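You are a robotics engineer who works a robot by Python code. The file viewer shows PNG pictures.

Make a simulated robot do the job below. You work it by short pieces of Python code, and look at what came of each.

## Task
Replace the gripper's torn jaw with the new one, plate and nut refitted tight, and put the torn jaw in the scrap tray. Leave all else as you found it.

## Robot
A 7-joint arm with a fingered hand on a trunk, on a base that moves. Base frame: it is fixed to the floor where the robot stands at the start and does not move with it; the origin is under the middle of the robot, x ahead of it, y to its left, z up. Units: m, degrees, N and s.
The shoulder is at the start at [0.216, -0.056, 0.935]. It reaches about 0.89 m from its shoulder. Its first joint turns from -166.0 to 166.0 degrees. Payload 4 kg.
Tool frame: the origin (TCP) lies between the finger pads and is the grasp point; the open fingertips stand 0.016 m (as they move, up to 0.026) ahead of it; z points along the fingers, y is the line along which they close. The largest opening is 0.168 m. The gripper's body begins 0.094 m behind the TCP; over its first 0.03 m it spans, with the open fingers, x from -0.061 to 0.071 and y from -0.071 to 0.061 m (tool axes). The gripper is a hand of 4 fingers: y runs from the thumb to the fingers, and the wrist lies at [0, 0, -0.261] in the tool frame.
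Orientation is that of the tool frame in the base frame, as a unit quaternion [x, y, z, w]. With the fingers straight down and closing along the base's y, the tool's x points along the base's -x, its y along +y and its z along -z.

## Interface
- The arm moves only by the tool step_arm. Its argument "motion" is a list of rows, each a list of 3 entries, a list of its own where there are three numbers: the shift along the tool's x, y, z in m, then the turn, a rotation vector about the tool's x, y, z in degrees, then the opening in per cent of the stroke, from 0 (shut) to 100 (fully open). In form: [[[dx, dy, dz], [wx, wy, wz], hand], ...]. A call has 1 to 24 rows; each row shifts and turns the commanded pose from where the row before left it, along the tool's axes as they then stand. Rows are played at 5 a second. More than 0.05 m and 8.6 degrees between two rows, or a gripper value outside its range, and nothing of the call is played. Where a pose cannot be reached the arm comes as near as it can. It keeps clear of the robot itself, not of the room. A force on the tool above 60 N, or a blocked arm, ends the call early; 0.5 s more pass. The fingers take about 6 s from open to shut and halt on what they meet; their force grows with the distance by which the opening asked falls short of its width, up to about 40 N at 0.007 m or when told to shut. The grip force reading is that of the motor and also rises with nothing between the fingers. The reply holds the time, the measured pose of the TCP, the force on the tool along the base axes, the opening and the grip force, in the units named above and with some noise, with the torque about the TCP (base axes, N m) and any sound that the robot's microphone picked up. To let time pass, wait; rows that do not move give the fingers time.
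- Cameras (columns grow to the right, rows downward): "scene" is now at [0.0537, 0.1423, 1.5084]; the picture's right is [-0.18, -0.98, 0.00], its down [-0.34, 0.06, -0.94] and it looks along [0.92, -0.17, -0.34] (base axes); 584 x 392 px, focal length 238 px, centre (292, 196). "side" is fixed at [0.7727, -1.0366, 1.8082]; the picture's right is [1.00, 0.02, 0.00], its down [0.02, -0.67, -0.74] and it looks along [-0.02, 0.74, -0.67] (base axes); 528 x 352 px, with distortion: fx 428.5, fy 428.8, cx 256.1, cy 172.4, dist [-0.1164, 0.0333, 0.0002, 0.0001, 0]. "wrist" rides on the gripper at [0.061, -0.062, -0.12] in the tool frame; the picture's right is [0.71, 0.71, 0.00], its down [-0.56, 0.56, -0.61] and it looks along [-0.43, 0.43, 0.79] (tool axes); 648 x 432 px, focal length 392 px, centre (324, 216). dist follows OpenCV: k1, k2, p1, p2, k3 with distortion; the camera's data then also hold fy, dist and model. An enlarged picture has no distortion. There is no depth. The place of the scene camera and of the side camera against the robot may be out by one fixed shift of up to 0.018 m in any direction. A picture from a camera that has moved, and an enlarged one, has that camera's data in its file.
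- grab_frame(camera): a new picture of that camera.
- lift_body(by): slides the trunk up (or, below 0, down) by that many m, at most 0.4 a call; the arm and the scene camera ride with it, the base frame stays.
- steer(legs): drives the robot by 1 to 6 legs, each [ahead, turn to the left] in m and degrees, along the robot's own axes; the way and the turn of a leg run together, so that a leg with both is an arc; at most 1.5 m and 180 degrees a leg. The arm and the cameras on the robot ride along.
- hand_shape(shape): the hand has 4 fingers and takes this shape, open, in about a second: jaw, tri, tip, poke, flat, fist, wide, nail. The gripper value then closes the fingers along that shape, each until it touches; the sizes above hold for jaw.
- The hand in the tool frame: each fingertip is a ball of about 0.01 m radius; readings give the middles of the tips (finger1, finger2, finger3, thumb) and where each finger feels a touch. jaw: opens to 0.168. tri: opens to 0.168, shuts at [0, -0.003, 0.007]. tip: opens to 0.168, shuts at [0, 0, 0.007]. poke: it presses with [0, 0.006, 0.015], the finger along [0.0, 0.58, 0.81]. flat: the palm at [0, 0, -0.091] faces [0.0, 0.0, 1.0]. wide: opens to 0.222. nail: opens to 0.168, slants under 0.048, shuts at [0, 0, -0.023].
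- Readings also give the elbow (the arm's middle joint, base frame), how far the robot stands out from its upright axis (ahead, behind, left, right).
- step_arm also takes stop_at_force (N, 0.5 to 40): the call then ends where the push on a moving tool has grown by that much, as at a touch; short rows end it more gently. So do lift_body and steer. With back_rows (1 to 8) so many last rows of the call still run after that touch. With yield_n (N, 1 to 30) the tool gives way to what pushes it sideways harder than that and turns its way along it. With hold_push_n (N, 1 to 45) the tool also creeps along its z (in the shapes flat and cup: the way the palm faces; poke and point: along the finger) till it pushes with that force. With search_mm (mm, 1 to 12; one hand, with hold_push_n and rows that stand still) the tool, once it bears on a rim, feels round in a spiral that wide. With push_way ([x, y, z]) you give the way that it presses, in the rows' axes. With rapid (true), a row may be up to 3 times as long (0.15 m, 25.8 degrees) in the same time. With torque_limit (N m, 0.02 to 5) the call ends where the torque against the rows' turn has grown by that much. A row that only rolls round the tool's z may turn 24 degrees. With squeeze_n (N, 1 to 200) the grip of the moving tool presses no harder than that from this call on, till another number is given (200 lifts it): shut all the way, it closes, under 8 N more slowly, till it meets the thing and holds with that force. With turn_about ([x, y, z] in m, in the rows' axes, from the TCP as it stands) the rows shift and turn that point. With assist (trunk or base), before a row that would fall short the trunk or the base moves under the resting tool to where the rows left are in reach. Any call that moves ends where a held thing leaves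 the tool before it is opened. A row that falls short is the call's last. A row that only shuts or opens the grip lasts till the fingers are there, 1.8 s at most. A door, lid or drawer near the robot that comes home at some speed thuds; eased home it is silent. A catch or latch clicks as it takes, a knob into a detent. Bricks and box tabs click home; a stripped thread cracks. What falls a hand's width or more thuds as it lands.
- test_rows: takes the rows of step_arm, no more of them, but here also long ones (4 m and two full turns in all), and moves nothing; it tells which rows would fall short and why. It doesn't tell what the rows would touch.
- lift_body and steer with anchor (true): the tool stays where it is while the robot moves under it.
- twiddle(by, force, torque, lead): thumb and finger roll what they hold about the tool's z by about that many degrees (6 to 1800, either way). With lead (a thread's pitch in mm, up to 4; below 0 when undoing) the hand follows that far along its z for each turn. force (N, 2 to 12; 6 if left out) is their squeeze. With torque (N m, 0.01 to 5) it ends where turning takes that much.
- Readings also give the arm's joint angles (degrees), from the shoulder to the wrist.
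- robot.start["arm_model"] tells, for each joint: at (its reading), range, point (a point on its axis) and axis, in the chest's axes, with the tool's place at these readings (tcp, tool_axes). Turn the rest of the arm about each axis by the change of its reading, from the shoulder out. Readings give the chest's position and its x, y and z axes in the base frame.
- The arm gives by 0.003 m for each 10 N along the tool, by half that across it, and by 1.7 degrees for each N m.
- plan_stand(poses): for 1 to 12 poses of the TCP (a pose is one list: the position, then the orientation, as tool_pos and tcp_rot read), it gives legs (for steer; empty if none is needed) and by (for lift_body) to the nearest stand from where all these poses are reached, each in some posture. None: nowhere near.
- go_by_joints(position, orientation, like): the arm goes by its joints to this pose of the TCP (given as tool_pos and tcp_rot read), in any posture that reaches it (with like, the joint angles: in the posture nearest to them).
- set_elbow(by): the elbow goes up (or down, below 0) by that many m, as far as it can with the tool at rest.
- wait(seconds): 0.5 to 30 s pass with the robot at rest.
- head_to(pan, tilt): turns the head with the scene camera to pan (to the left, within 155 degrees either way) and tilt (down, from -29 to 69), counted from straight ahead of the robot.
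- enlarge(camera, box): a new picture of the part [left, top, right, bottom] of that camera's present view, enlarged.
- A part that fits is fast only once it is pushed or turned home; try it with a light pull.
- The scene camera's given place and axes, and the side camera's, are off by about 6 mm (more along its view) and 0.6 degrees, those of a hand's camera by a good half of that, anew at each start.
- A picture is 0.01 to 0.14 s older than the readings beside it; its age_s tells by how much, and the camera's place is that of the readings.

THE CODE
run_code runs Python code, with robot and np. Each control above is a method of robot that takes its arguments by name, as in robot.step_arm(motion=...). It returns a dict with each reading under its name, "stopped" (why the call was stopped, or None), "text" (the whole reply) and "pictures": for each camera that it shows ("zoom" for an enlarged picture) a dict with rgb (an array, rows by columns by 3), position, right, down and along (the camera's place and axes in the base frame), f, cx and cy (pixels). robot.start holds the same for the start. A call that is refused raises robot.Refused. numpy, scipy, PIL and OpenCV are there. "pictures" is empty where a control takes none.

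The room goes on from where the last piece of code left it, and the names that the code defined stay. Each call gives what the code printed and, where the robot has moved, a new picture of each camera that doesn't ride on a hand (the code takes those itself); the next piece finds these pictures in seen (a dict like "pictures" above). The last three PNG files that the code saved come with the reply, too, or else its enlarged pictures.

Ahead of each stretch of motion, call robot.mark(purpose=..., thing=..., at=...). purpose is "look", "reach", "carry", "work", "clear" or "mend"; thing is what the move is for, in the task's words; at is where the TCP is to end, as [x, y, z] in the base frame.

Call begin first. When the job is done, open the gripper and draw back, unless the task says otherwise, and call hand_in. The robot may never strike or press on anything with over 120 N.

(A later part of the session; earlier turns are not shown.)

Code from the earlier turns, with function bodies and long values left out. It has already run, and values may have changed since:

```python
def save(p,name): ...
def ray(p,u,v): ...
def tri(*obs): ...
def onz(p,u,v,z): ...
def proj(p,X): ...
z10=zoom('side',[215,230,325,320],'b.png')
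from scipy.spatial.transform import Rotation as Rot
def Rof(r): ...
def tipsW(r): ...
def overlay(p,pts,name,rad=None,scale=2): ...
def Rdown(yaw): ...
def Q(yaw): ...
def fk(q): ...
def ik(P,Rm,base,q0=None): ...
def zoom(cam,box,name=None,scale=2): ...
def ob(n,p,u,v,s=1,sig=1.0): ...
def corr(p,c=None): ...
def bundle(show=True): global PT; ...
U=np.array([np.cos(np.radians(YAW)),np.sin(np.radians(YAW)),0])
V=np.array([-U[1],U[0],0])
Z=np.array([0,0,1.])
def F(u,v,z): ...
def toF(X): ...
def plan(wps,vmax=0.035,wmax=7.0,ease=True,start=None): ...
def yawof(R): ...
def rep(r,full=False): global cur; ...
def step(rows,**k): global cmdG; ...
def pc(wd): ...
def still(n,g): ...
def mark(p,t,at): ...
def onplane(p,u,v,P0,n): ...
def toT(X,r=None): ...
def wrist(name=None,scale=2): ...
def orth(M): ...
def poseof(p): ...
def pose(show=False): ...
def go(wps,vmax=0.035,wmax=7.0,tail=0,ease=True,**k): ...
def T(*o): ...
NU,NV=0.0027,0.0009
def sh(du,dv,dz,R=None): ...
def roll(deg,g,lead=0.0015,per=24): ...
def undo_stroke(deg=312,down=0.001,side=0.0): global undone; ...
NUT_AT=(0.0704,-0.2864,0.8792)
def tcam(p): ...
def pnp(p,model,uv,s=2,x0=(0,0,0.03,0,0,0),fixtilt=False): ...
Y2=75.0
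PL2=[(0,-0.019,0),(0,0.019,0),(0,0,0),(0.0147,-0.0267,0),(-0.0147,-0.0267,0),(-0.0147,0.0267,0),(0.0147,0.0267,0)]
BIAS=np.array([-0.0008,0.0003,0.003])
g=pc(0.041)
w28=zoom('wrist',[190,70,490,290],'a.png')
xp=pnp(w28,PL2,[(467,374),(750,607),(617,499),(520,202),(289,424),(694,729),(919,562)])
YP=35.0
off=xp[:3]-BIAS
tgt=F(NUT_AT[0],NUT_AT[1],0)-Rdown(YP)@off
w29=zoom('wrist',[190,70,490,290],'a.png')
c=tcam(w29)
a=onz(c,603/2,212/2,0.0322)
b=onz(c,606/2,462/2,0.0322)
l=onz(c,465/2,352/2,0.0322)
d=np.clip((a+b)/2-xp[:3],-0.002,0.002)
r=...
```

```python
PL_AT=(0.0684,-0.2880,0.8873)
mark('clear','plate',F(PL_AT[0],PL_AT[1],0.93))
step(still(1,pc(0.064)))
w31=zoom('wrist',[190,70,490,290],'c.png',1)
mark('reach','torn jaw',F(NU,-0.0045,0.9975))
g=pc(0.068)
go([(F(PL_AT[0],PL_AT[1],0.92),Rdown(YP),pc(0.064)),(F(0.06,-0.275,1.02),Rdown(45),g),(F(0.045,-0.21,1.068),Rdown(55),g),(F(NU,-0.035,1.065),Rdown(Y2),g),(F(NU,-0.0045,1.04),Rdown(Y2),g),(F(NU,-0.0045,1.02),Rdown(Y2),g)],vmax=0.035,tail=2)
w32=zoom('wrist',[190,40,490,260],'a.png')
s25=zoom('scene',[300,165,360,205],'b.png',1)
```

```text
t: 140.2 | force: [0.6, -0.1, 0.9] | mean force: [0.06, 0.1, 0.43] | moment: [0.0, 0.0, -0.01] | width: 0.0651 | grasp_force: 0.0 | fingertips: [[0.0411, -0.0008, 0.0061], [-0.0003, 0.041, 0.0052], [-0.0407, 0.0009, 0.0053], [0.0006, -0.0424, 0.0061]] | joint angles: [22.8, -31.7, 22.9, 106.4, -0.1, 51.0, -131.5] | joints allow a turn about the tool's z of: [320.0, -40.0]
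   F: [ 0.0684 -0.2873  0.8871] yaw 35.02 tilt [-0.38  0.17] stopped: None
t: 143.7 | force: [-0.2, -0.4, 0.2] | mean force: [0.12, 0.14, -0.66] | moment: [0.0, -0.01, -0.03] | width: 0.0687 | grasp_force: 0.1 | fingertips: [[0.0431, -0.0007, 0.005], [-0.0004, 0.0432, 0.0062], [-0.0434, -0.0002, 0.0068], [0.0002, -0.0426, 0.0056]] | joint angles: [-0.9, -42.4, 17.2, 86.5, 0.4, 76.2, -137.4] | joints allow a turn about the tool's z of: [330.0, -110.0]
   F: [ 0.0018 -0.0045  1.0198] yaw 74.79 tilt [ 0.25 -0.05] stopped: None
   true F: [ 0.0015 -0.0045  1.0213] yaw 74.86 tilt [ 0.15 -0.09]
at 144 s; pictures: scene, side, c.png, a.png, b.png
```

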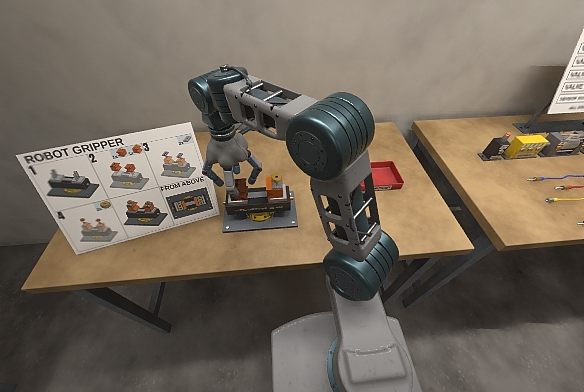

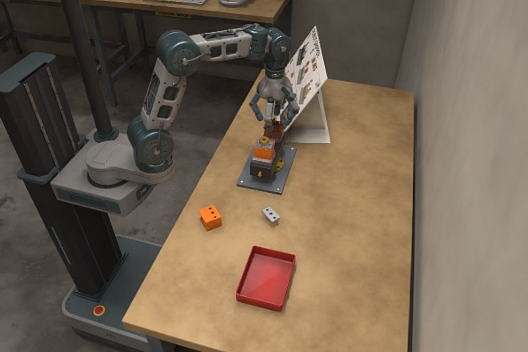

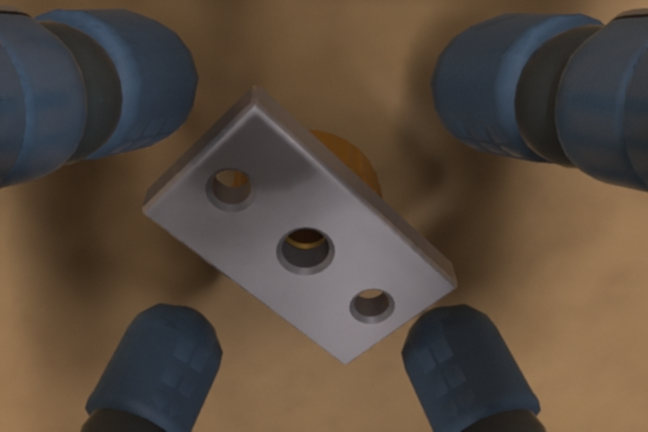

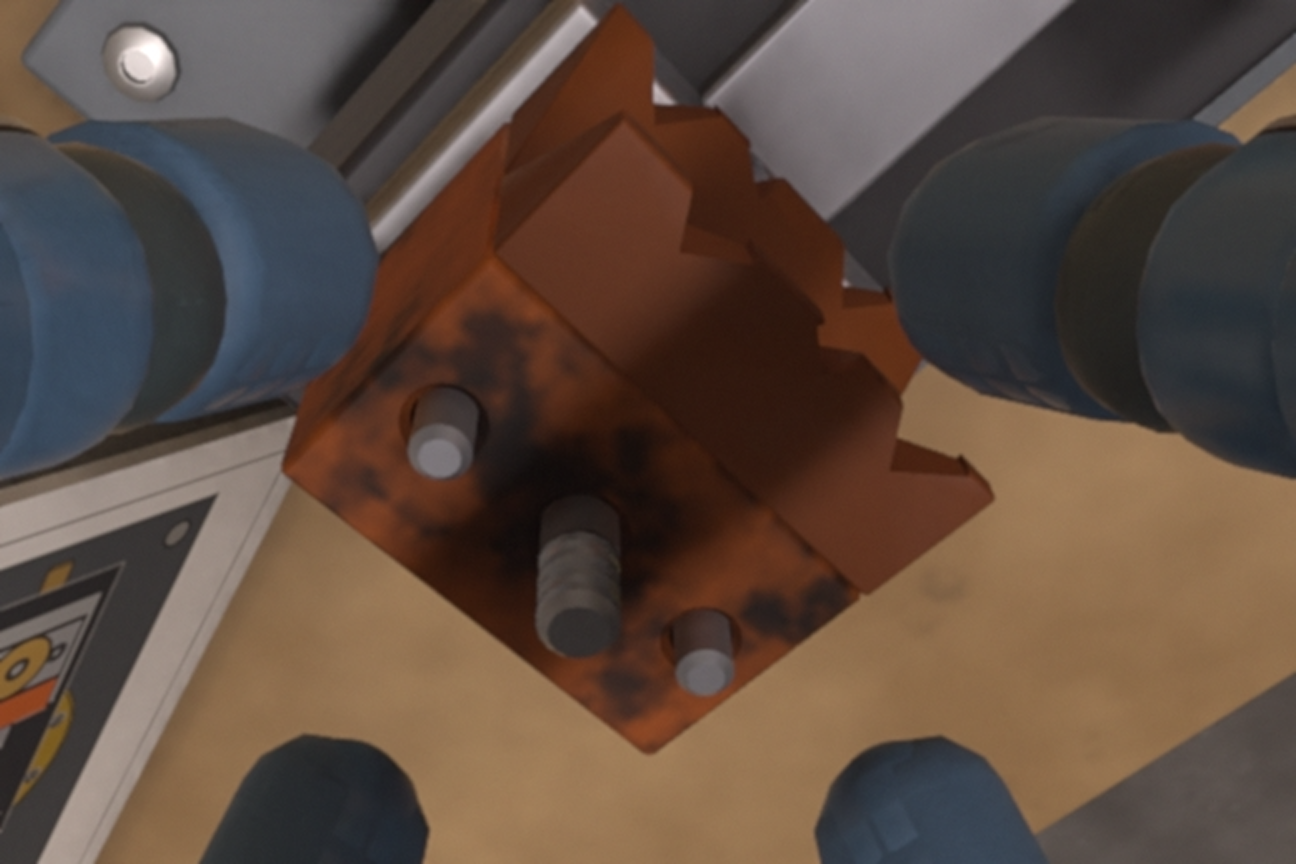

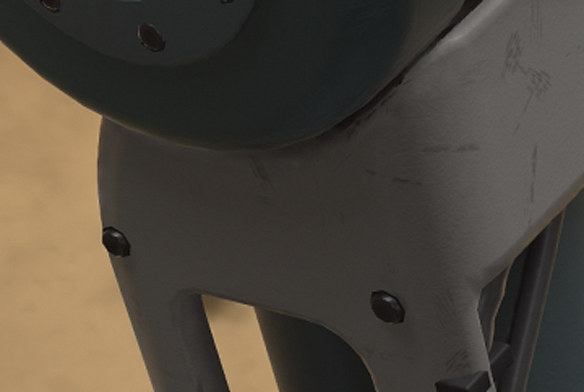

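```python
PINS=[(0,-0.019,-0.008),(0,0.019,-0.008),(0,0,-0.017)]
JC=[(0.0155,-0.0268,0),(-0.0155,-0.0268,0),(-0.0155,0.0268,0),(0.0155,0.0268,0)]
x=pnp(w32,PINS+JC,[(439,458),(706,678),(578,631),(495,255),(283,469),(649,757),(862,595)],fixtilt=True)
d=x[:3]-BIAS-[-0.0055,0,-0.0015];print(d)
step([[[float(d[0]),float(d[1]),float(d[2]*0.5)],[0,0,0],g],[[0,0,float(d[2]*0.5)],[0,0,0],g]]+still(1,g)+still(3,pc(0.036)),squeeze_n=16);pose(True)
w33=zoom('wrist',[190,70,490,290],'a.png')
s26=zoom('scene',[205,160,285,210],'b.png',1)
```

```text
pnp mm [-6.87 -0.24 23.85] deg [ 0.   -0.    0.12] rms 1.23
[-0.0006 -0.0005  0.0223]
t: 145.8 | force: [-2.7, 0.6, -0.4] | mean force: [-1.11, -0.49, 0.11] | moment: [0.05, 0.01, -0.03] | width: 0.0521 | grasp_force: 16.4 | fingertips: [[0.0315, -0.0009, 0.0052], [0.0001, 0.0347, 0.0057], [-0.028, 0.0006, 0.0051], [0.0002, -0.0333, 0.0051]] | touch: [[0.0276, 0.0002, -0.0016], [0.0004, 0.0284, 0.006], [-0.0226, 0.0, 0.0044], [0.0, -0.0264, 0.0053]] | joint angles: [-0.2, -42.9, 18.8, 89.1, -0.1, 71.9, -136.9] | joints allow a turn about the tool's z of: [330.0, -40.0]
   F: [ 0.0032 -0.0042  0.996 ] yaw 74.72 tilt [0.23 0.11] stopped: None
   true F: [ 0.0041 -0.0054  0.9959] yaw 74.72 tilt [0.1  0.09]
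at 146 s; pictures: scene, side, a.png, b.png
```

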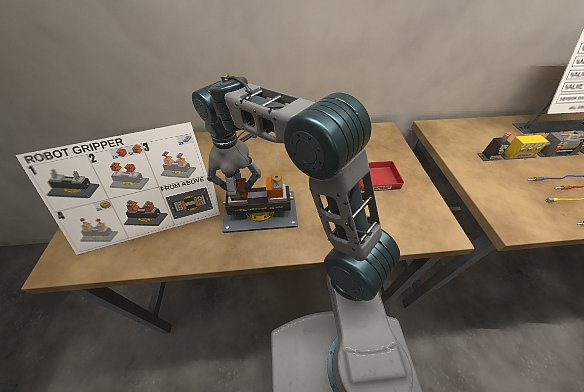

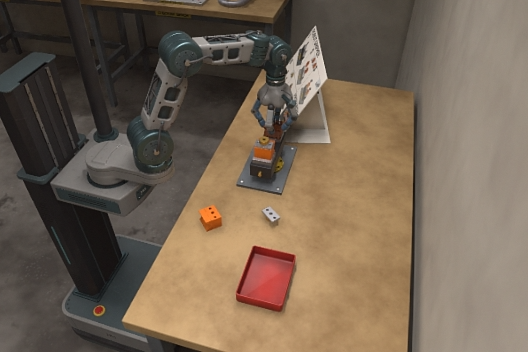

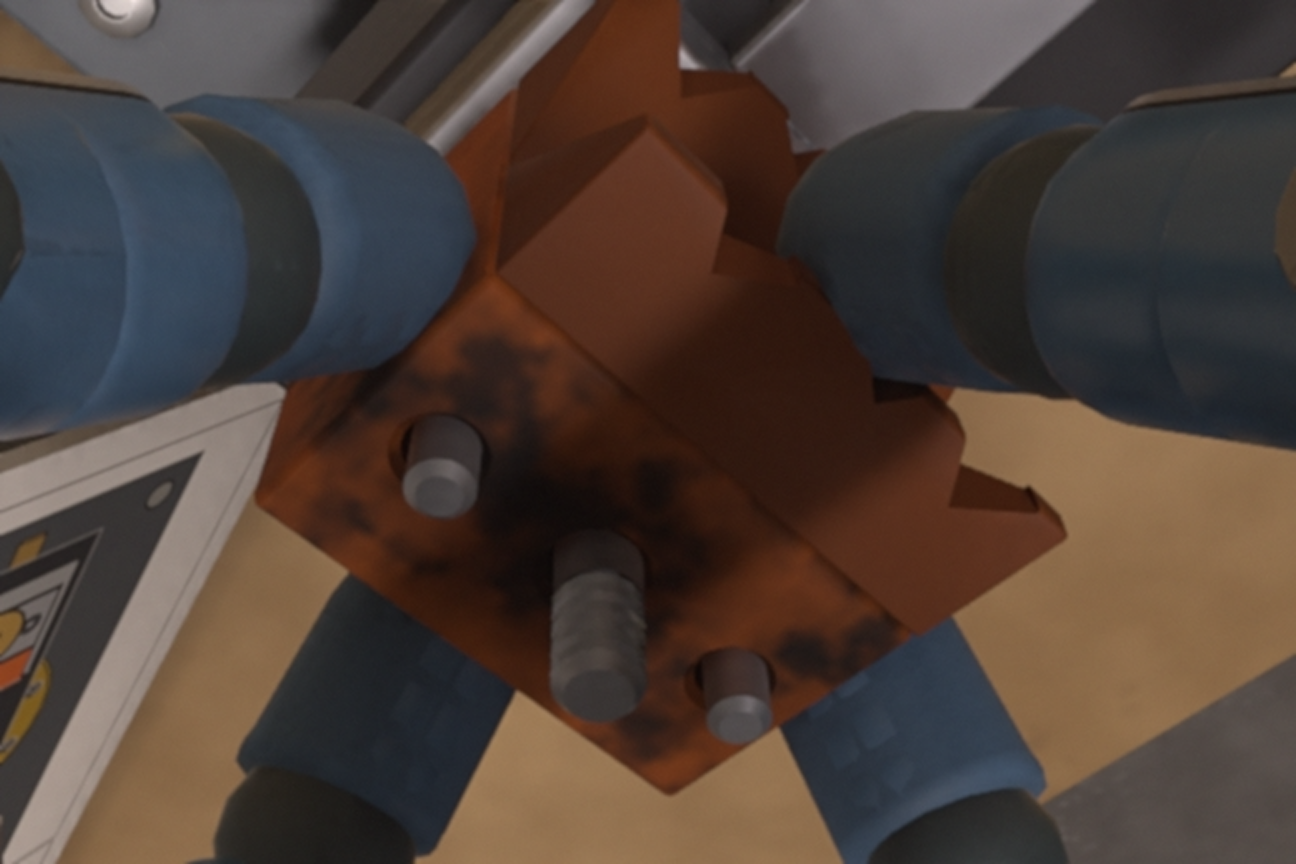

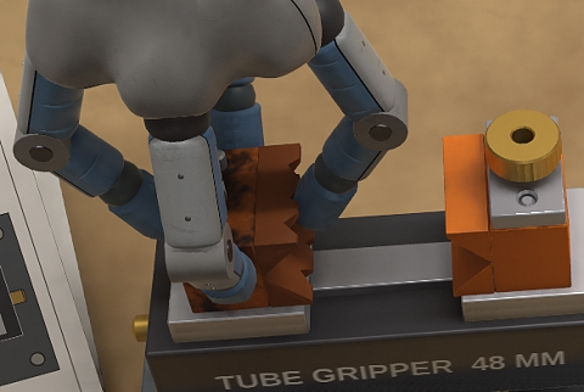

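```python
xseat=pnp(w33,PINS+JC,[(440,496),(739,727),(597,694),(498,276),(254,500),(669,797),(911,636)],fixtilt=True)
tray=np.mean([onz(corr(z10),*uv,0.896) for uv in [(201,60),(362,95),(310,294),(130,248)]],0);print('tray',toF(tray))
g=pc(0.036)
mark('carry','torn jaw',[tray[0],tray[1],0.905])
r=step([[sh(-0.0003,0,0.004),[0,0,0],g]]+[[sh(0,0,0.005),[0,0,0],g]]*12,stop_at_force=12);pose(True)
w34=zoom('wrist',[190,40,490,260],'a.png')
s27=zoom('scene',[205,160,285,210],'b.png')
z28=zoom('side',[245,95,305,140],'c.png')
```

```text
pnp mm [-6.79  1.93 -0.08] deg [ 0.  -0.   0.2] rms 1.78
tray [ 0.1165 -0.5016  0.896 ]
t: 148.9 | force: [-0.1, -0.5, -0.8] | moment: [-0.02, 0.02, -0.01] | width: 0.0524 | grasp_force: 15.7 | fingertips: [[0.0292, 0.0001, 0.0042], [-0.0004, 0.0342, 0.0063], [-0.0286, 0.0, 0.0048], [0.0002, -0.0333, 0.0051]] | touch: [[0.0263, -0.0005, -0.0032], [0.0002, 0.0279, 0.0057], [-0.022, 0.0001, 0.0044], [0.0001, -0.0263, 0.0047]] | joint angles: [-3.1, -39.5, 16.8, 79.0, 0.6, 84.0, -138.2] | joints allow a turn about the tool's z of: [330.0, -100.0]
   F: [ 0.0059 -0.0008  1.0593] yaw 74.63 tilt [0.07 0.09] stopped: None
   true F: [ 0.0053 -0.0036  1.0612] yaw 74.81 tilt [0.19 0.  ]
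at 149 s; pictures: scene, side, a.png, b.png, c.png
```

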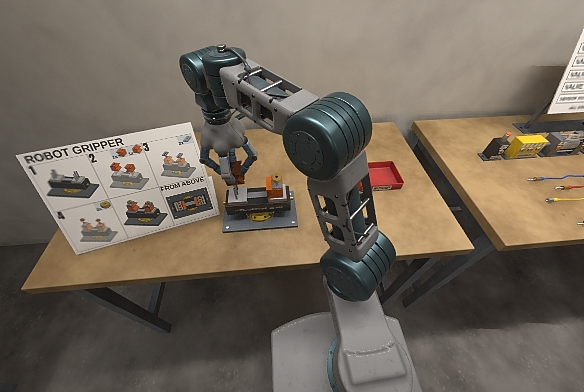

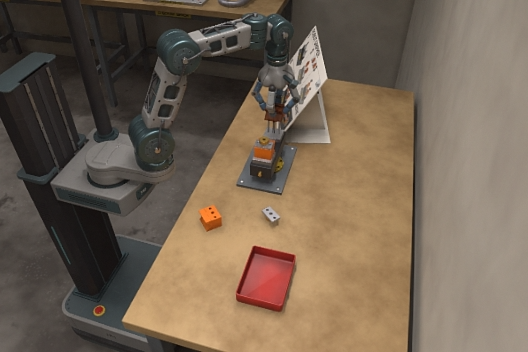

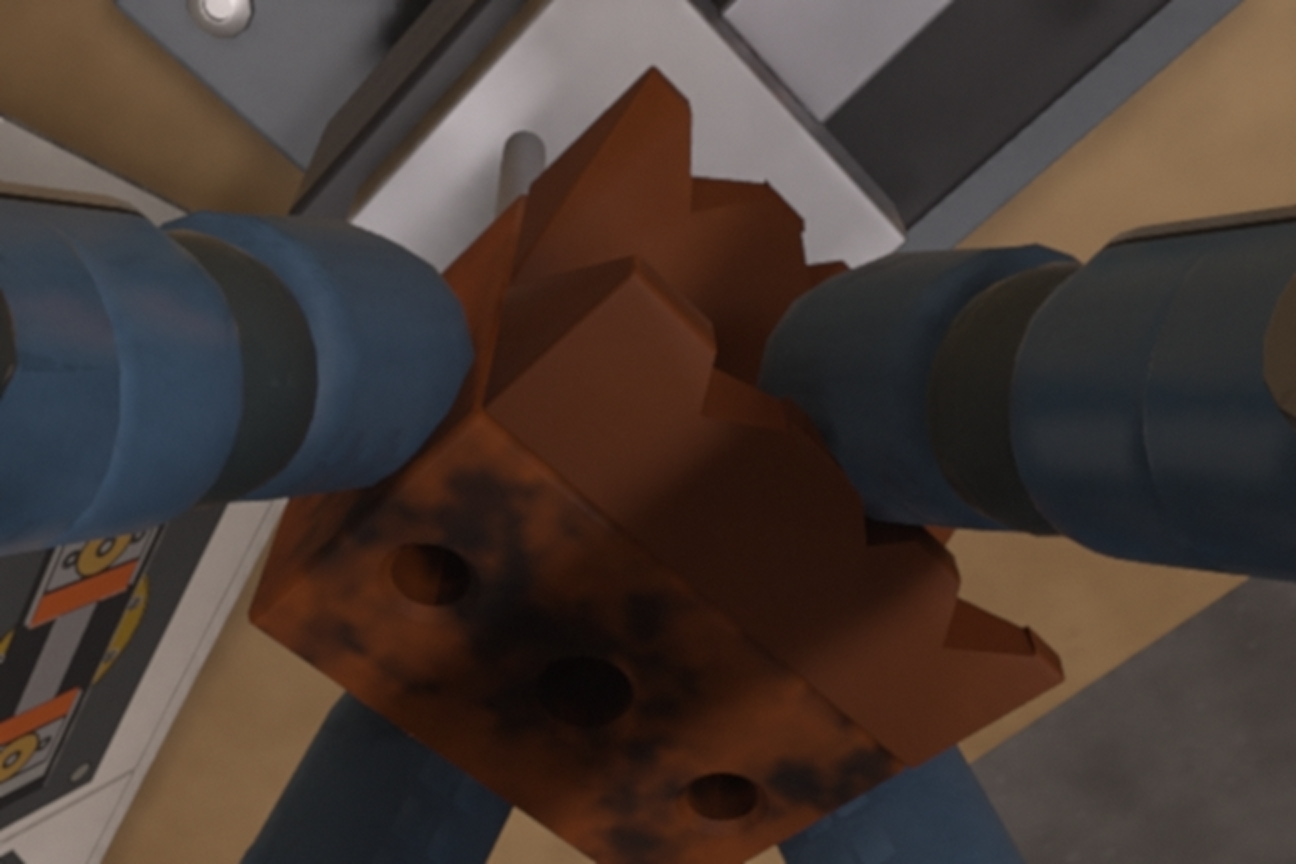

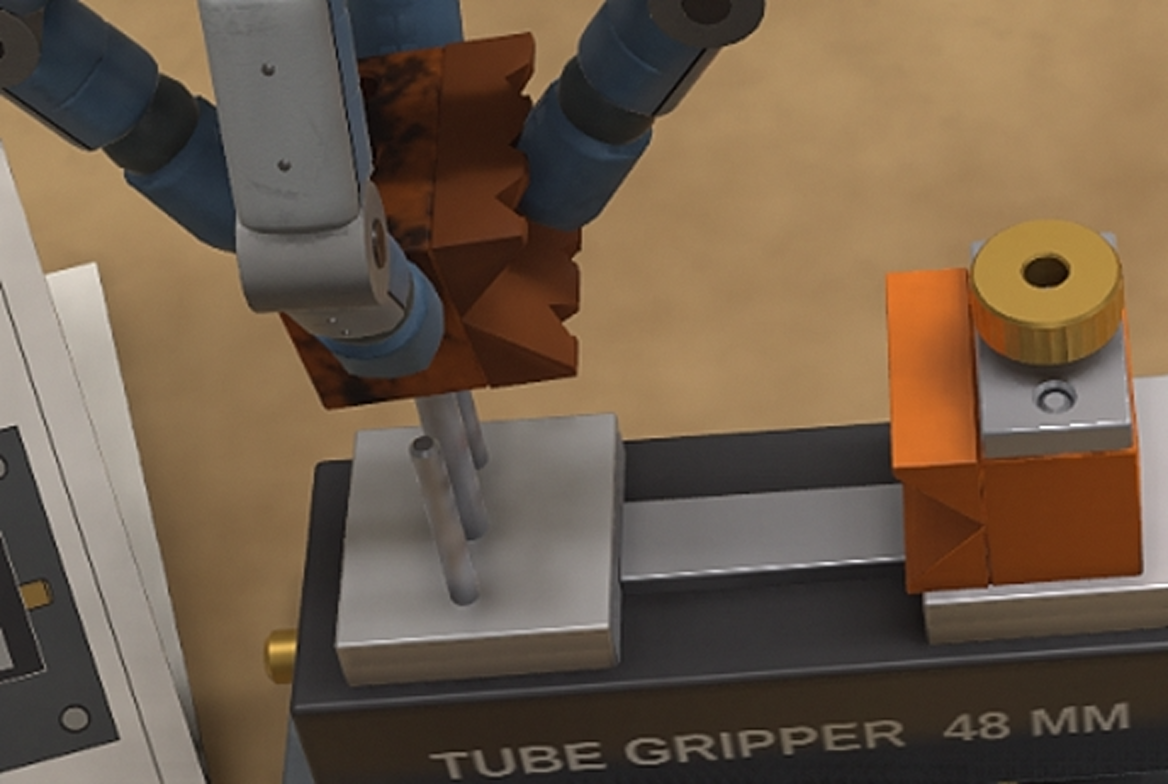

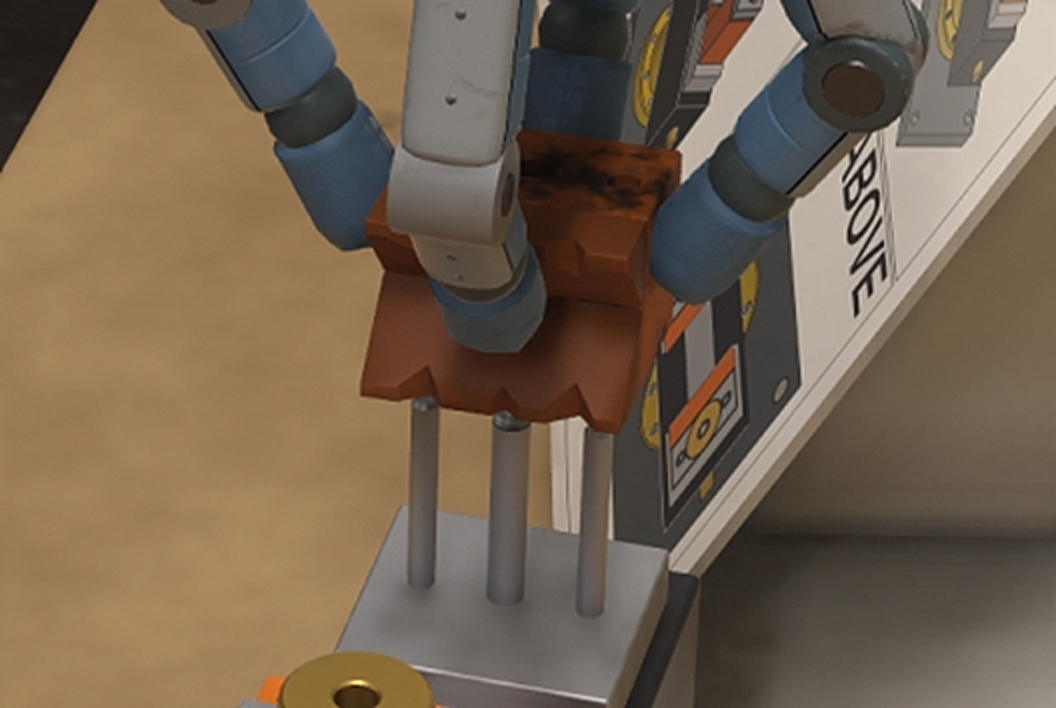

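```python
TU,TV=0.1165,-0.495
wps=[(F(0.005,-0.008,1.088),Rdown(73),g),(F(0.05,-0.20,1.088),Rdown(55),g),(F(0.105,-0.45,1.02),Rdown(31),g),(F(TU,TV,0.965),Rdown(28),g),(F(TU,TV,0.935),Rdown(28),g)]
P,R=pose();rows=plan(wps,0.035,7,start=(P,R,g));t=robot.test_rows(motion=rows)['text'];print(len(rows),t)
assert t.startswith('every row')
go(wps,vmax=0.035,tail=1)
w35=wrist('a.png',1)
z29=zoom('side',[215,215,325,320],'c.png')
```

```text
18 every row is in reach
fingertips at the last pose, as now bent (base frame): [[0.773, -0.419, 0.93], [0.783, -0.375, 0.928], [0.824, -0.392, 0.929], [0.814, -0.435, 0.929]]
t: 153.2 | force: [-0.2, -0.4, -1.0] | moment: [-0.01, -0.02, 0.01] | width: 0.0524 | grasp_force: 16.3 | fingertips: [[0.0286, 0.0006, 0.0052], [0.0, 0.0343, 0.0051], [-0.0281, -0.0001, 0.0044], [0.0002, -0.0333, 0.0051]] | touch: [[0.0262, -0.0005, -0.004], [0.0003, 0.0283, 0.0052], [-0.0229, 0.0003, 0.0039], [0.0001, -0.0262, 0.0048]] | joint angles: [36.9, -22.4, 34.7, 77.5, -0.3, 67.9, -147.6] | joints allow a turn about the tool's z of: [330.0, -30.0]
   F: [ 0.116  -0.4942  0.9343] yaw 27.88 tilt [-0.06  0.1 ] stopped: None
   true F: [ 0.1148 -0.4957  0.9345] yaw 27.93 tilt [-0.03  0.1 ]
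at 153 s; pictures: scene, side, a.png, c.png
```

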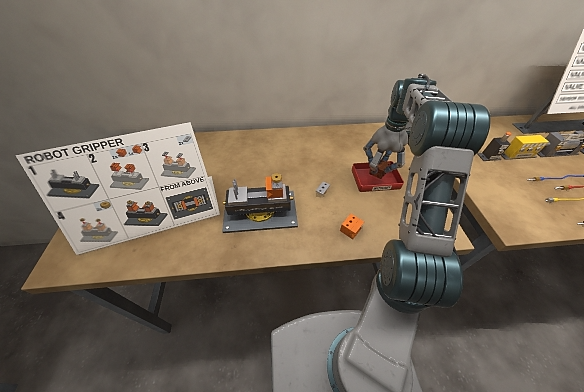

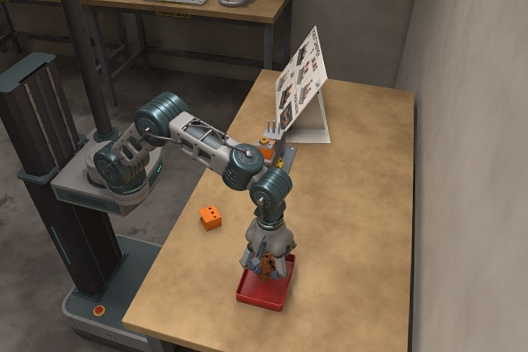

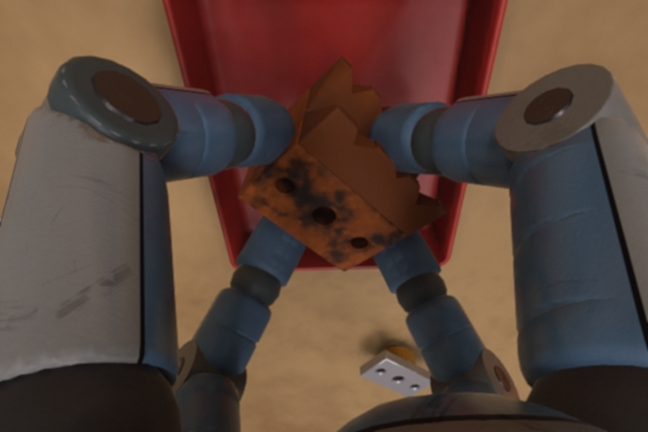

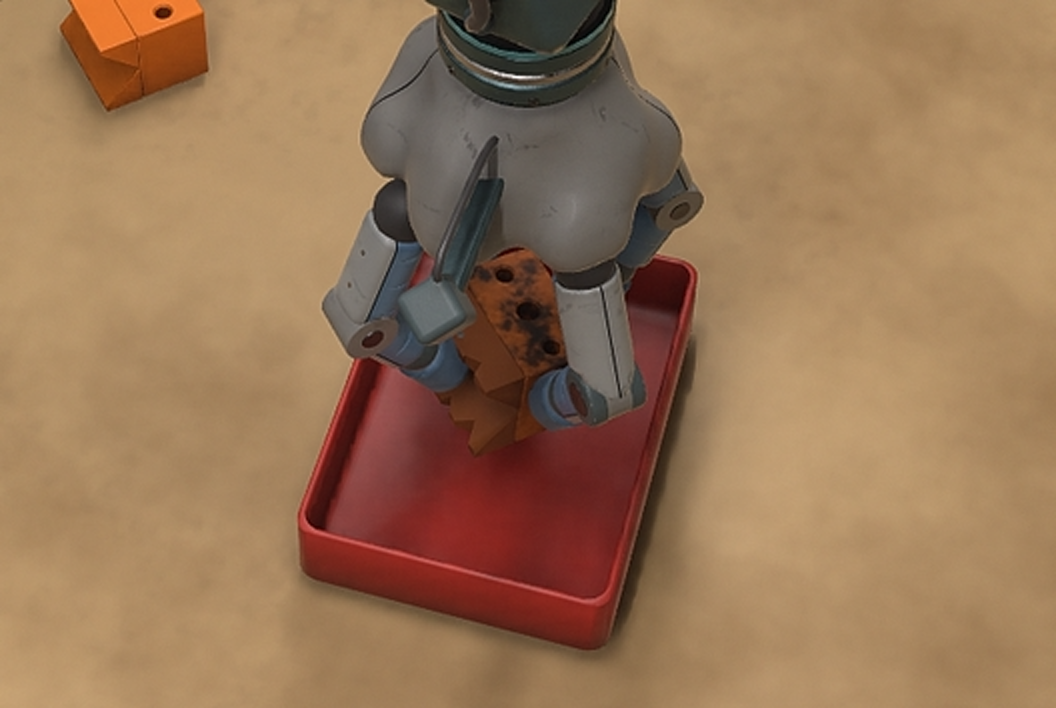

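```python
s28=zoom('scene',[345,155,411,199],'b.png',1)
r=step([[[0,0,0.012],[0,0,0],g]]*2+[[[0,0,0.002],[0,0,0],g]]*8,stop_at_force=3);pose(True)
s29=zoom('scene',[215,165,275,210],'c.png')
w36=wrist('a.png',1)
```

```text
t: 156.0 | force: [-0.2, -1.0, 0.4] | moment: [-0.02, 0.0, -0.01] | width: 0.0529 | grasp_force: 16.2 | fingertips: [[0.0286, 0.0006, 0.0052], [0.0, 0.0343, 0.0051], [-0.0281, -0.0001, 0.0044], [0.0002, -0.0333, 0.0051]] | touch: [[0.0264, 0.0003, -0.0043], [-0.0006, 0.028, 0.0054], [-0.0215, 0.0007, 0.0043], [0.0002, -0.0262, 0.005]] | joint angles: [37.1, -23.0, 37.1, 80.4, -0.3, 62.6, -147.3] | joints allow a turn about the tool's z of: [330.0, -30.0] | stopped in row 9: the force on the tool changed by as much as was asked; the commanded pose now lies on the row's line, as far along as the tool got
   F: [ 0.1159 -0.4936  0.9006] yaw 28.02 tilt [0.04 0.16] stopped: stopped in row 9: the force on the tool changed by as much as was asked; the commanded pose now lies on the row's line, as far along as the tool got
   true F: [ 0.1159 -0.4938  0.9003] yaw 28.08 tilt [-0.01  0.23]
at 156 s; pictures: scene, side, b.png, c.png, a.png
```

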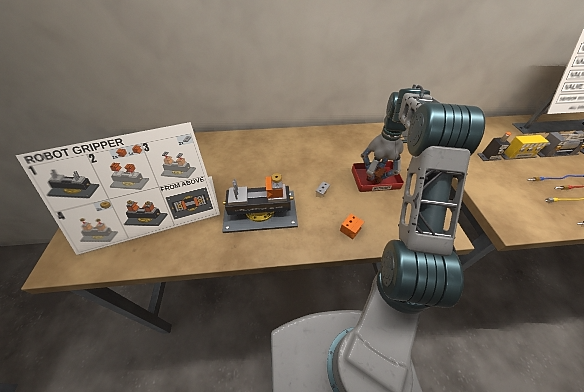

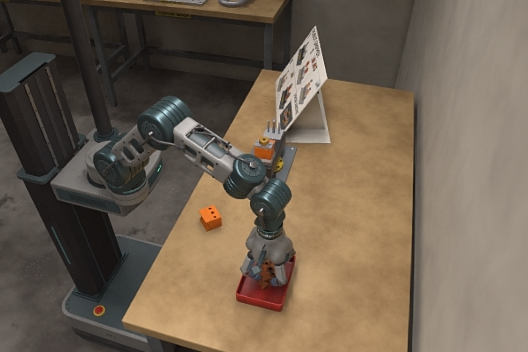

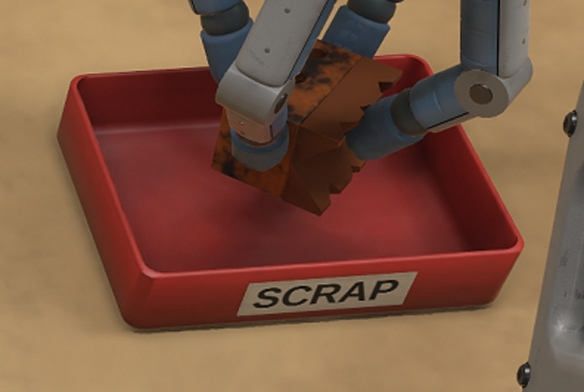

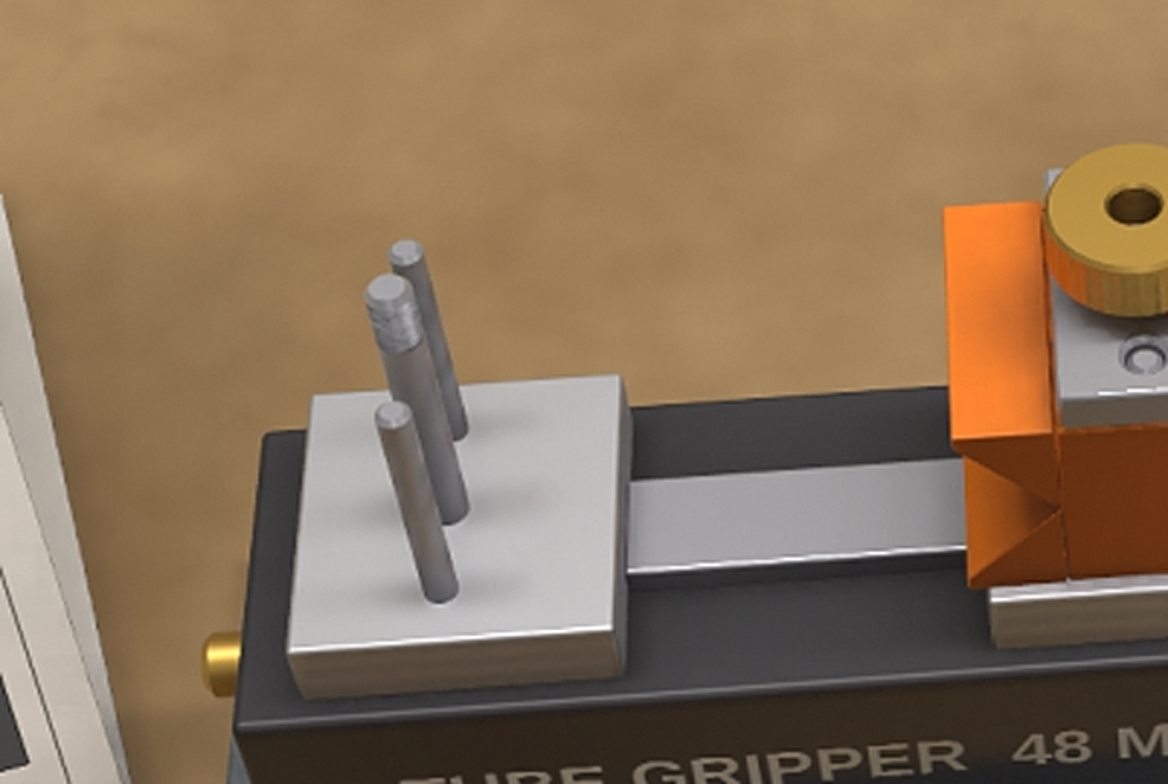

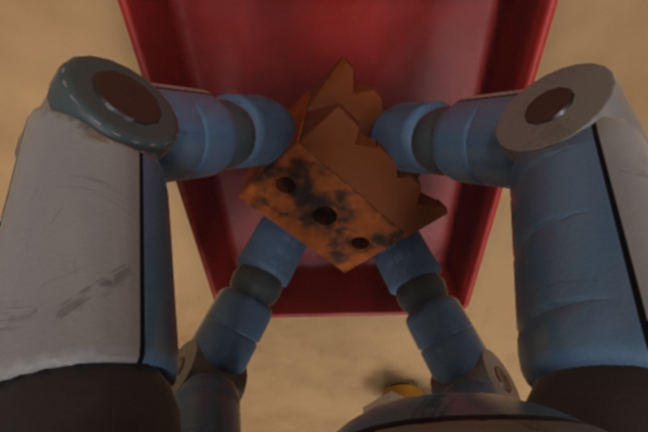

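```python
mark('clear','torn jaw',F(0.116,-0.494,0.96))
g=pc(0.064)
step(still(1,g))
YN=29.5
print(toF(PT['h2']),np.degrees(np.arctan2(*(toF(PT['h3'])-toF(PT['h1']))[1::-1])))
J=PT['h2']*[1,1,0]+Rdown(YN)@np.array([0.0065,0,0])
mark('reach','new jaw',J+0.901*Z)
g=pc(0.068)
wps=[(F(0.116,-0.494,0.945),Rdown(28),pc(0.064)),(F(0.09,-0.475,0.968),Rdown(28),g),(J+0.968*Z+0.02*U-0.015*V,Rdown(YN),g),(J+0.945*Z,Rdown(YN),g),(J+0.925*Z,Rdown(YN),g)]
P,R=pose();rows=plan(wps+[(J+0.899*Z,Rdown(YN),g)],0.03,7,start=(P,R,g));t=robot.test_rows(motion=rows)['text'];print(len(rows),t)
assert t.startswith('every row')
go(wps,vmax=0.03,tail=2)
w37=zoom('wrist',[190,40,490,260],'a.png')
z30=zoom('side',[170,170,320,320],'c.png',1)
```

```text
t: 157.1 | force: [1.8, -0.1, -0.9] | mean force: [-0.1, -0.15, 0.23] | moment: [0.0, -0.03, 0.01] | width: 0.0611 | grasp_force: 0.0 | fingertips: [[0.0353, -0.0006, 0.0059], [0.0003, 0.0379, 0.0057], [-0.0328, 0.0004, 0.0042], [-0.0005, -0.0375, 0.0057]] | joint angles: [37.1, -23.0, 37.1, 80.4, -0.2, 62.6, -147.4] | joints allow a turn about the tool's z of: [330.0, -30.0]
   F: [ 0.1158 -0.4934  0.9004] yaw 28.02 tilt [0.04 0.16] stopped: None
[-0.0896 -0.3438  0.8972] -45.67087453302256
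14 every row is in reach
fingertips at the last pose, as now bent (base frame): [[0.603, -0.228, 0.894], [0.615, -0.177, 0.895], [0.662, -0.194, 0.895], [0.652, -0.243, 0.895]]
t: 160.1 | force: [0.8, 0.6, 0.0] | mean force: [0.37, -0.13, -0.07] | moment: [0.0, 0.0, 0.0] | width: 0.0674 | grasp_force: 0.0 | fingertips: [[0.0426, -0.0002, 0.0065], [0.0, 0.0424, 0.005], [-0.0422, -0.0001, 0.0075], [-0.0004, -0.0428, 0.0068]] | joint angles: [36.4, -43.8, -10.4, 138.9, -0.2, 51.4, -127.3] | joints allow a turn about the tool's z of: [340.0, -50.0]
   F: [-0.0923 -0.3474  0.9281] yaw 29.43 tilt [0.14 0.21] stopped: None
   true F: [-0.0923 -0.3481  0.9286] yaw 29.45 tilt [-0.    0.17]
at 160 s; pictures: scene, side, a.png, c.png
```

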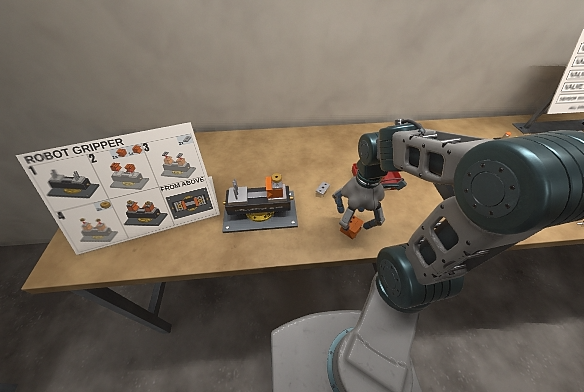

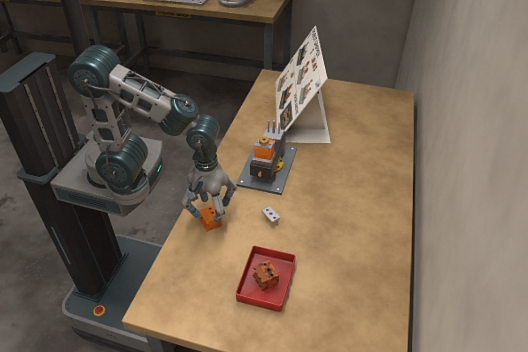

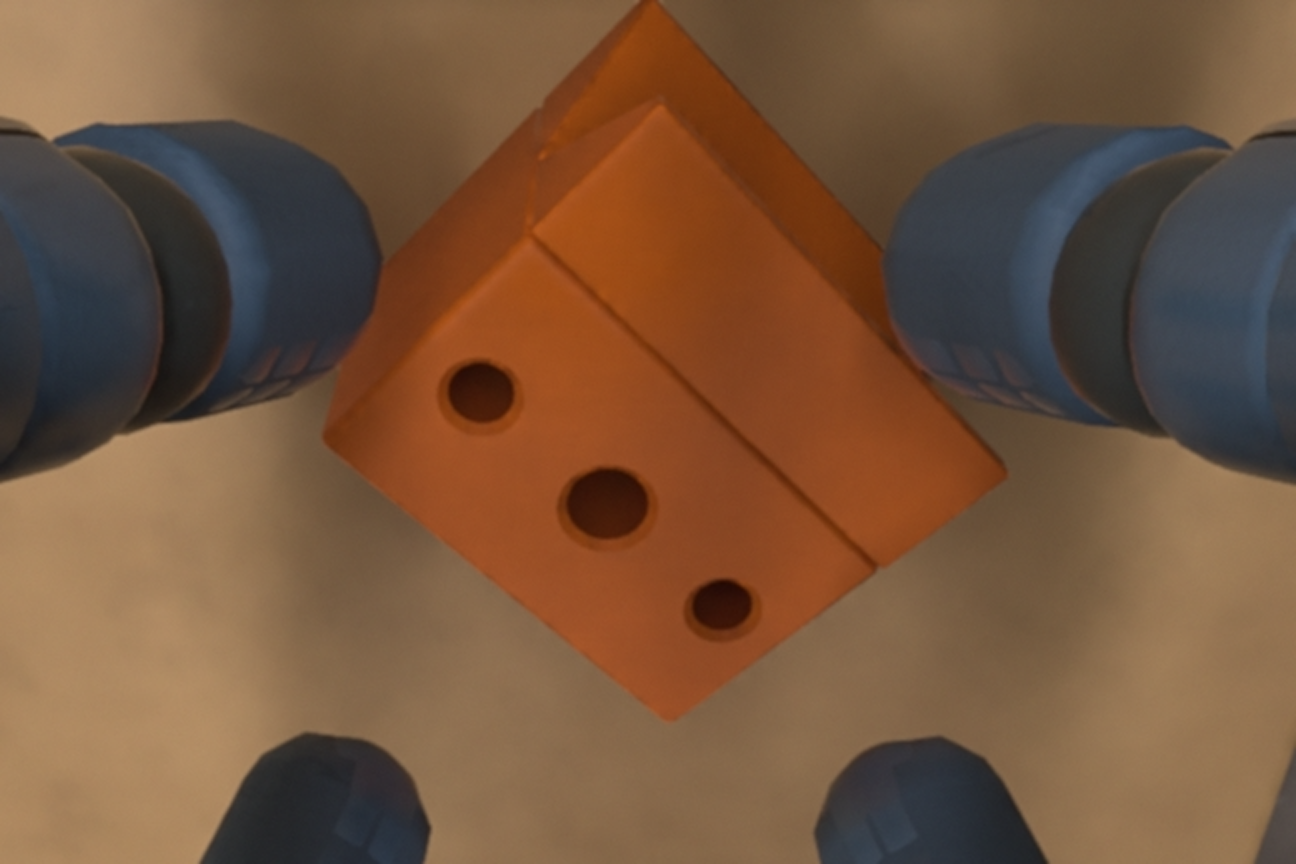

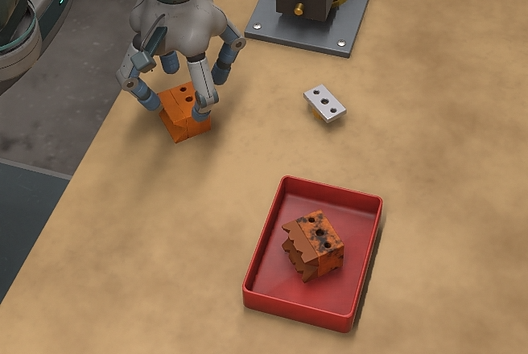

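```python
JH=[(0,-0.019,0),(0,0.019,0),(0,0,0)]
x=pnp(w37,JH+JC,[(480,397),(723,609),(607,508),(531,239),(321,438),(671,723),(879,568)],fixtilt=True)
c=tcam(w37);Rm=Rot.from_rotvec(x[3:]).as_matrix()
LIP=[Rm.T@(onz(c,u/2,v/2,x[2])-x[:3]) for u,v in [(661,104),(1009,475)]];print(LIP)
print('bottom lip',Rm.T@(onz(c,652/2,-6/2,x[2]+0.039)-x[:3]),Rm.T@(onz(c,541/2,108/2,x[2]+0.039)-x[:3]))
d=x[:3]-BIAS-[-0.0085,0,0.0008];print(d)
yw=float(np.degrees(x[5]))
step([[[float(d[0]),float(d[1]),float(d[2]*0.55)],[0,0,yw],g],[[0,0,float(d[2]*0.45)],[0,0,0],g]]+still(1,g)+still(3,pc(0.036)),squeeze_n=16);pose(True)
w38=zoom('wrist',[180,40,510,280],'a.png')
```

```text
pnp mm [-5.58  2.55 30.84] deg [ 0.   -0.    0.48] rms 0.96
[array([ 0.0331, -0.0271,  0.    ]), array([ 0.0331,  0.027 , -0.    ])]
bottom lip [ 0.0333 -0.0268  0.039 ] [ 0.0156 -0.0269  0.039 ]
[0.0037 0.0022 0.027 ]
t: 162.2 | force: [0.1, 0.6, -0.9] | mean force: [0.4, -0.03, 0.14] | moment: [0.02, 0.0, -0.01] | width: 0.0468 | grasp_force: 15.6 | fingertips: [[0.0299, -0.0007, 0.0065], [0.0, 0.0342, 0.0074], [-0.032, 0.0005, 0.0063], [0.0008, -0.0327, 0.0059]] | touch: [[0.0239, -0.0003, 0.0001], [0.0006, 0.0274, 0.0074], [-0.0246, 0.0004, 0.006], [-0.0002, -0.026, 0.0073]] | joint angles: [39.9, -48.8, -5.8, 141.2, -0.2, 44.4, -125.3] | joints allow a turn about the tool's z of: [300.0, -50.0]
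   F: [-0.0977 -0.349   0.8996] yaw 28.96 tilt [0.2  0.11] stopped: None
   true F: [-0.0975 -0.3481  0.9009] yaw 29.00 tilt [0.18 0.25]
at 162 s; pictures: scene, side, a.png
```

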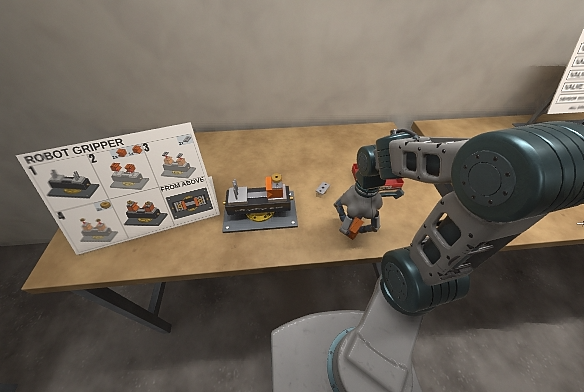

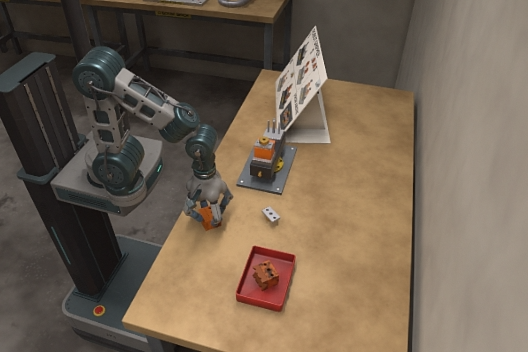

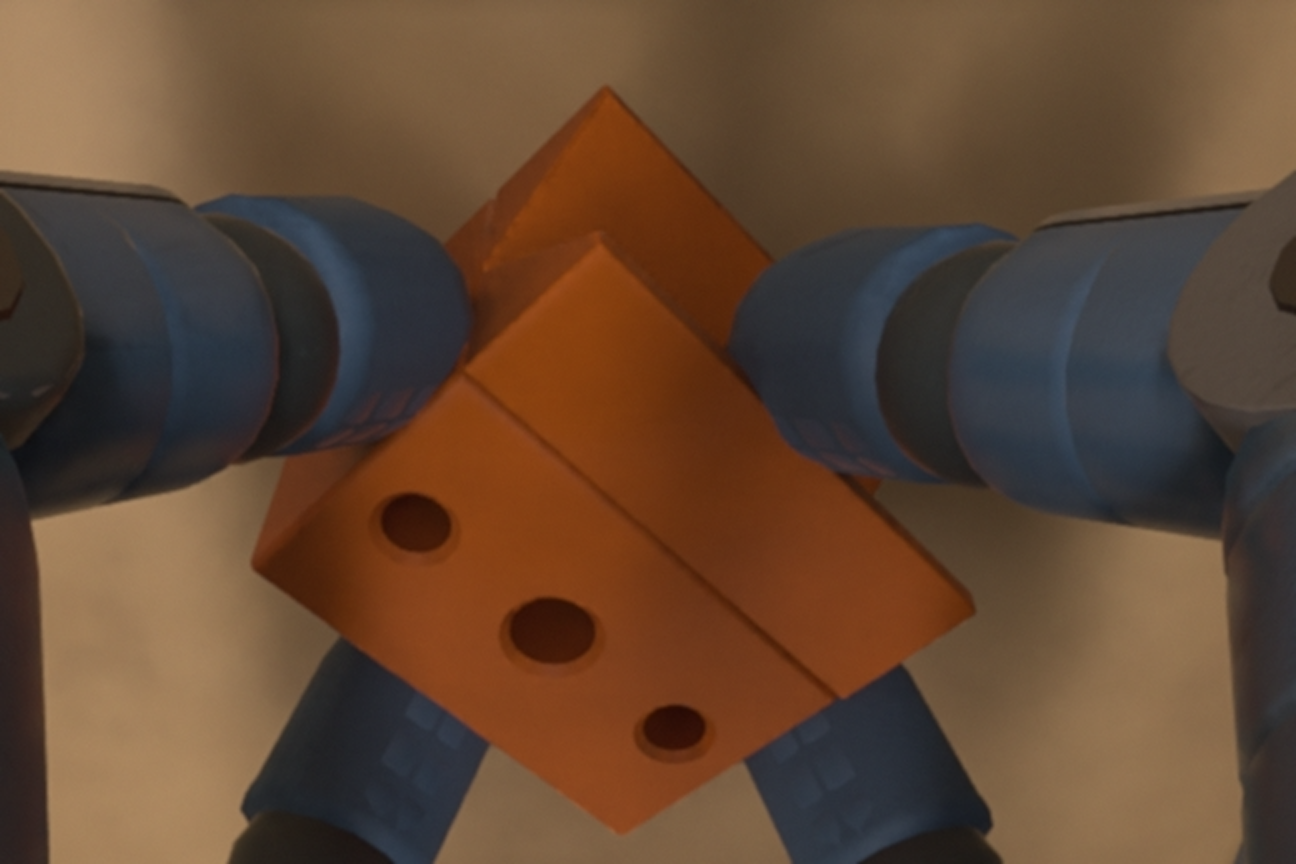

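```python
JM=JH+JC+[(0.0331,-0.027,0),(0.0331,0.027,0),(0.0333,-0.0268,0.039),(0.0156,-0.0269,0.039)]
xj=pnp(w38,JM,[(414,529),(675,733),(551,637),(466,372),(250,566),(621,837),(841,699),(600,240),(976,611),(607,84),(496,194)])
def handfor(xin,target,yaw,ref=(0,0,0)):
    """tool pose that puts the part's ref point (part axes) at target with the part level at this yaw"""
    Rm=Rot.from_rotvec(xin[3:]).as_matrix();R=Rdown(yaw)@Rm.T
    return np.array(target)-R@(xin[:3]-BIAS+Rm@np.array(ref)),R
g=pc(0.036)
ZS=1.0155  # stud top
Pj,Rj=handfor(xj,F(NU,NV,ZS+0.012),75,(0,0,0.039));print(toF(Pj))
mark('carry','new jaw',Pj-0.068*Z)
P,R=pose()
wps=[(P+0.03*Z,R,g),(F(-0.08,-0.30,1.05),Rdown(42),g),(F(-0.05,-0.21,1.092),Rdown(55),g),(Pj+0.025*Z-0.02*V,Rj,g),(Pj+0.012*Z,Rj,g),(Pj,Rj,g)]
rows=plan(wps+[(Pj-0.07*Z,Rj,g)],0.03,6,start=(P,R,g));t=robot.test_rows(motion=rows)['text'];print(len(rows),t)
assert t.startswith('every row') and np.degrees(np.linalg.norm(xj[3:]))<7
go(wps,vmax=0.03,wmax=6,tail=3)
w39=zoom('wrist',[180,40,510,280],'a.png')
s30=zoom('scene',[205,160,285,210],'b.png')
z31=zoom('side',[245,95,305,140],'c.png')
```

```text
pnp mm [-10.2    1.05   1.15] deg [0.25 1.93 0.63] rms 1.19
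[ 0.0035 -0.0084  1.0643]
20 every row is in reach
fingertips at the last pose, as now bent (base frame): [[0.807, 0.064, 0.984], [0.782, 0.101, 0.984], [0.823, 0.123, 0.984], [0.846, 0.084, 0.984]]
t: 166.9 | force: [-0.8, 0.1, -1.7] | mean force: [-0.09, 0.19, -0.84] | moment: [-0.02, 0.02, -0.02] | width: 0.0462 | grasp_force: 16.1 | fingertips: [[0.0299, -0.0007, 0.0065], [-0.0008, 0.0337, 0.0057], [-0.032, 0.0005, 0.0063], [0.0001, -0.0315, 0.0075]] | touch: [[0.024, 0.0006, 0.0007], [-0.0002, 0.0288, 0.0056], [-0.0255, -0.0007, 0.007], [0.0, -0.0263, 0.0061]] | joint angles: [4.9, -45.5, 18.6, 77.0, -14.1, 83.3, -126.2] | joints allow a turn about the tool's z of: [320.0, -100.0]
   F: [ 0.0024 -0.0102  1.0596] yaw 75.46 tilt [-0.4   1.74] stopped: None
   true F: [ 0.0021 -0.0103  1.0601] yaw 75.60 tilt [-0.33  1.81]
at 167 s; pictures: scene, side, a.png, b.png, c.png
```

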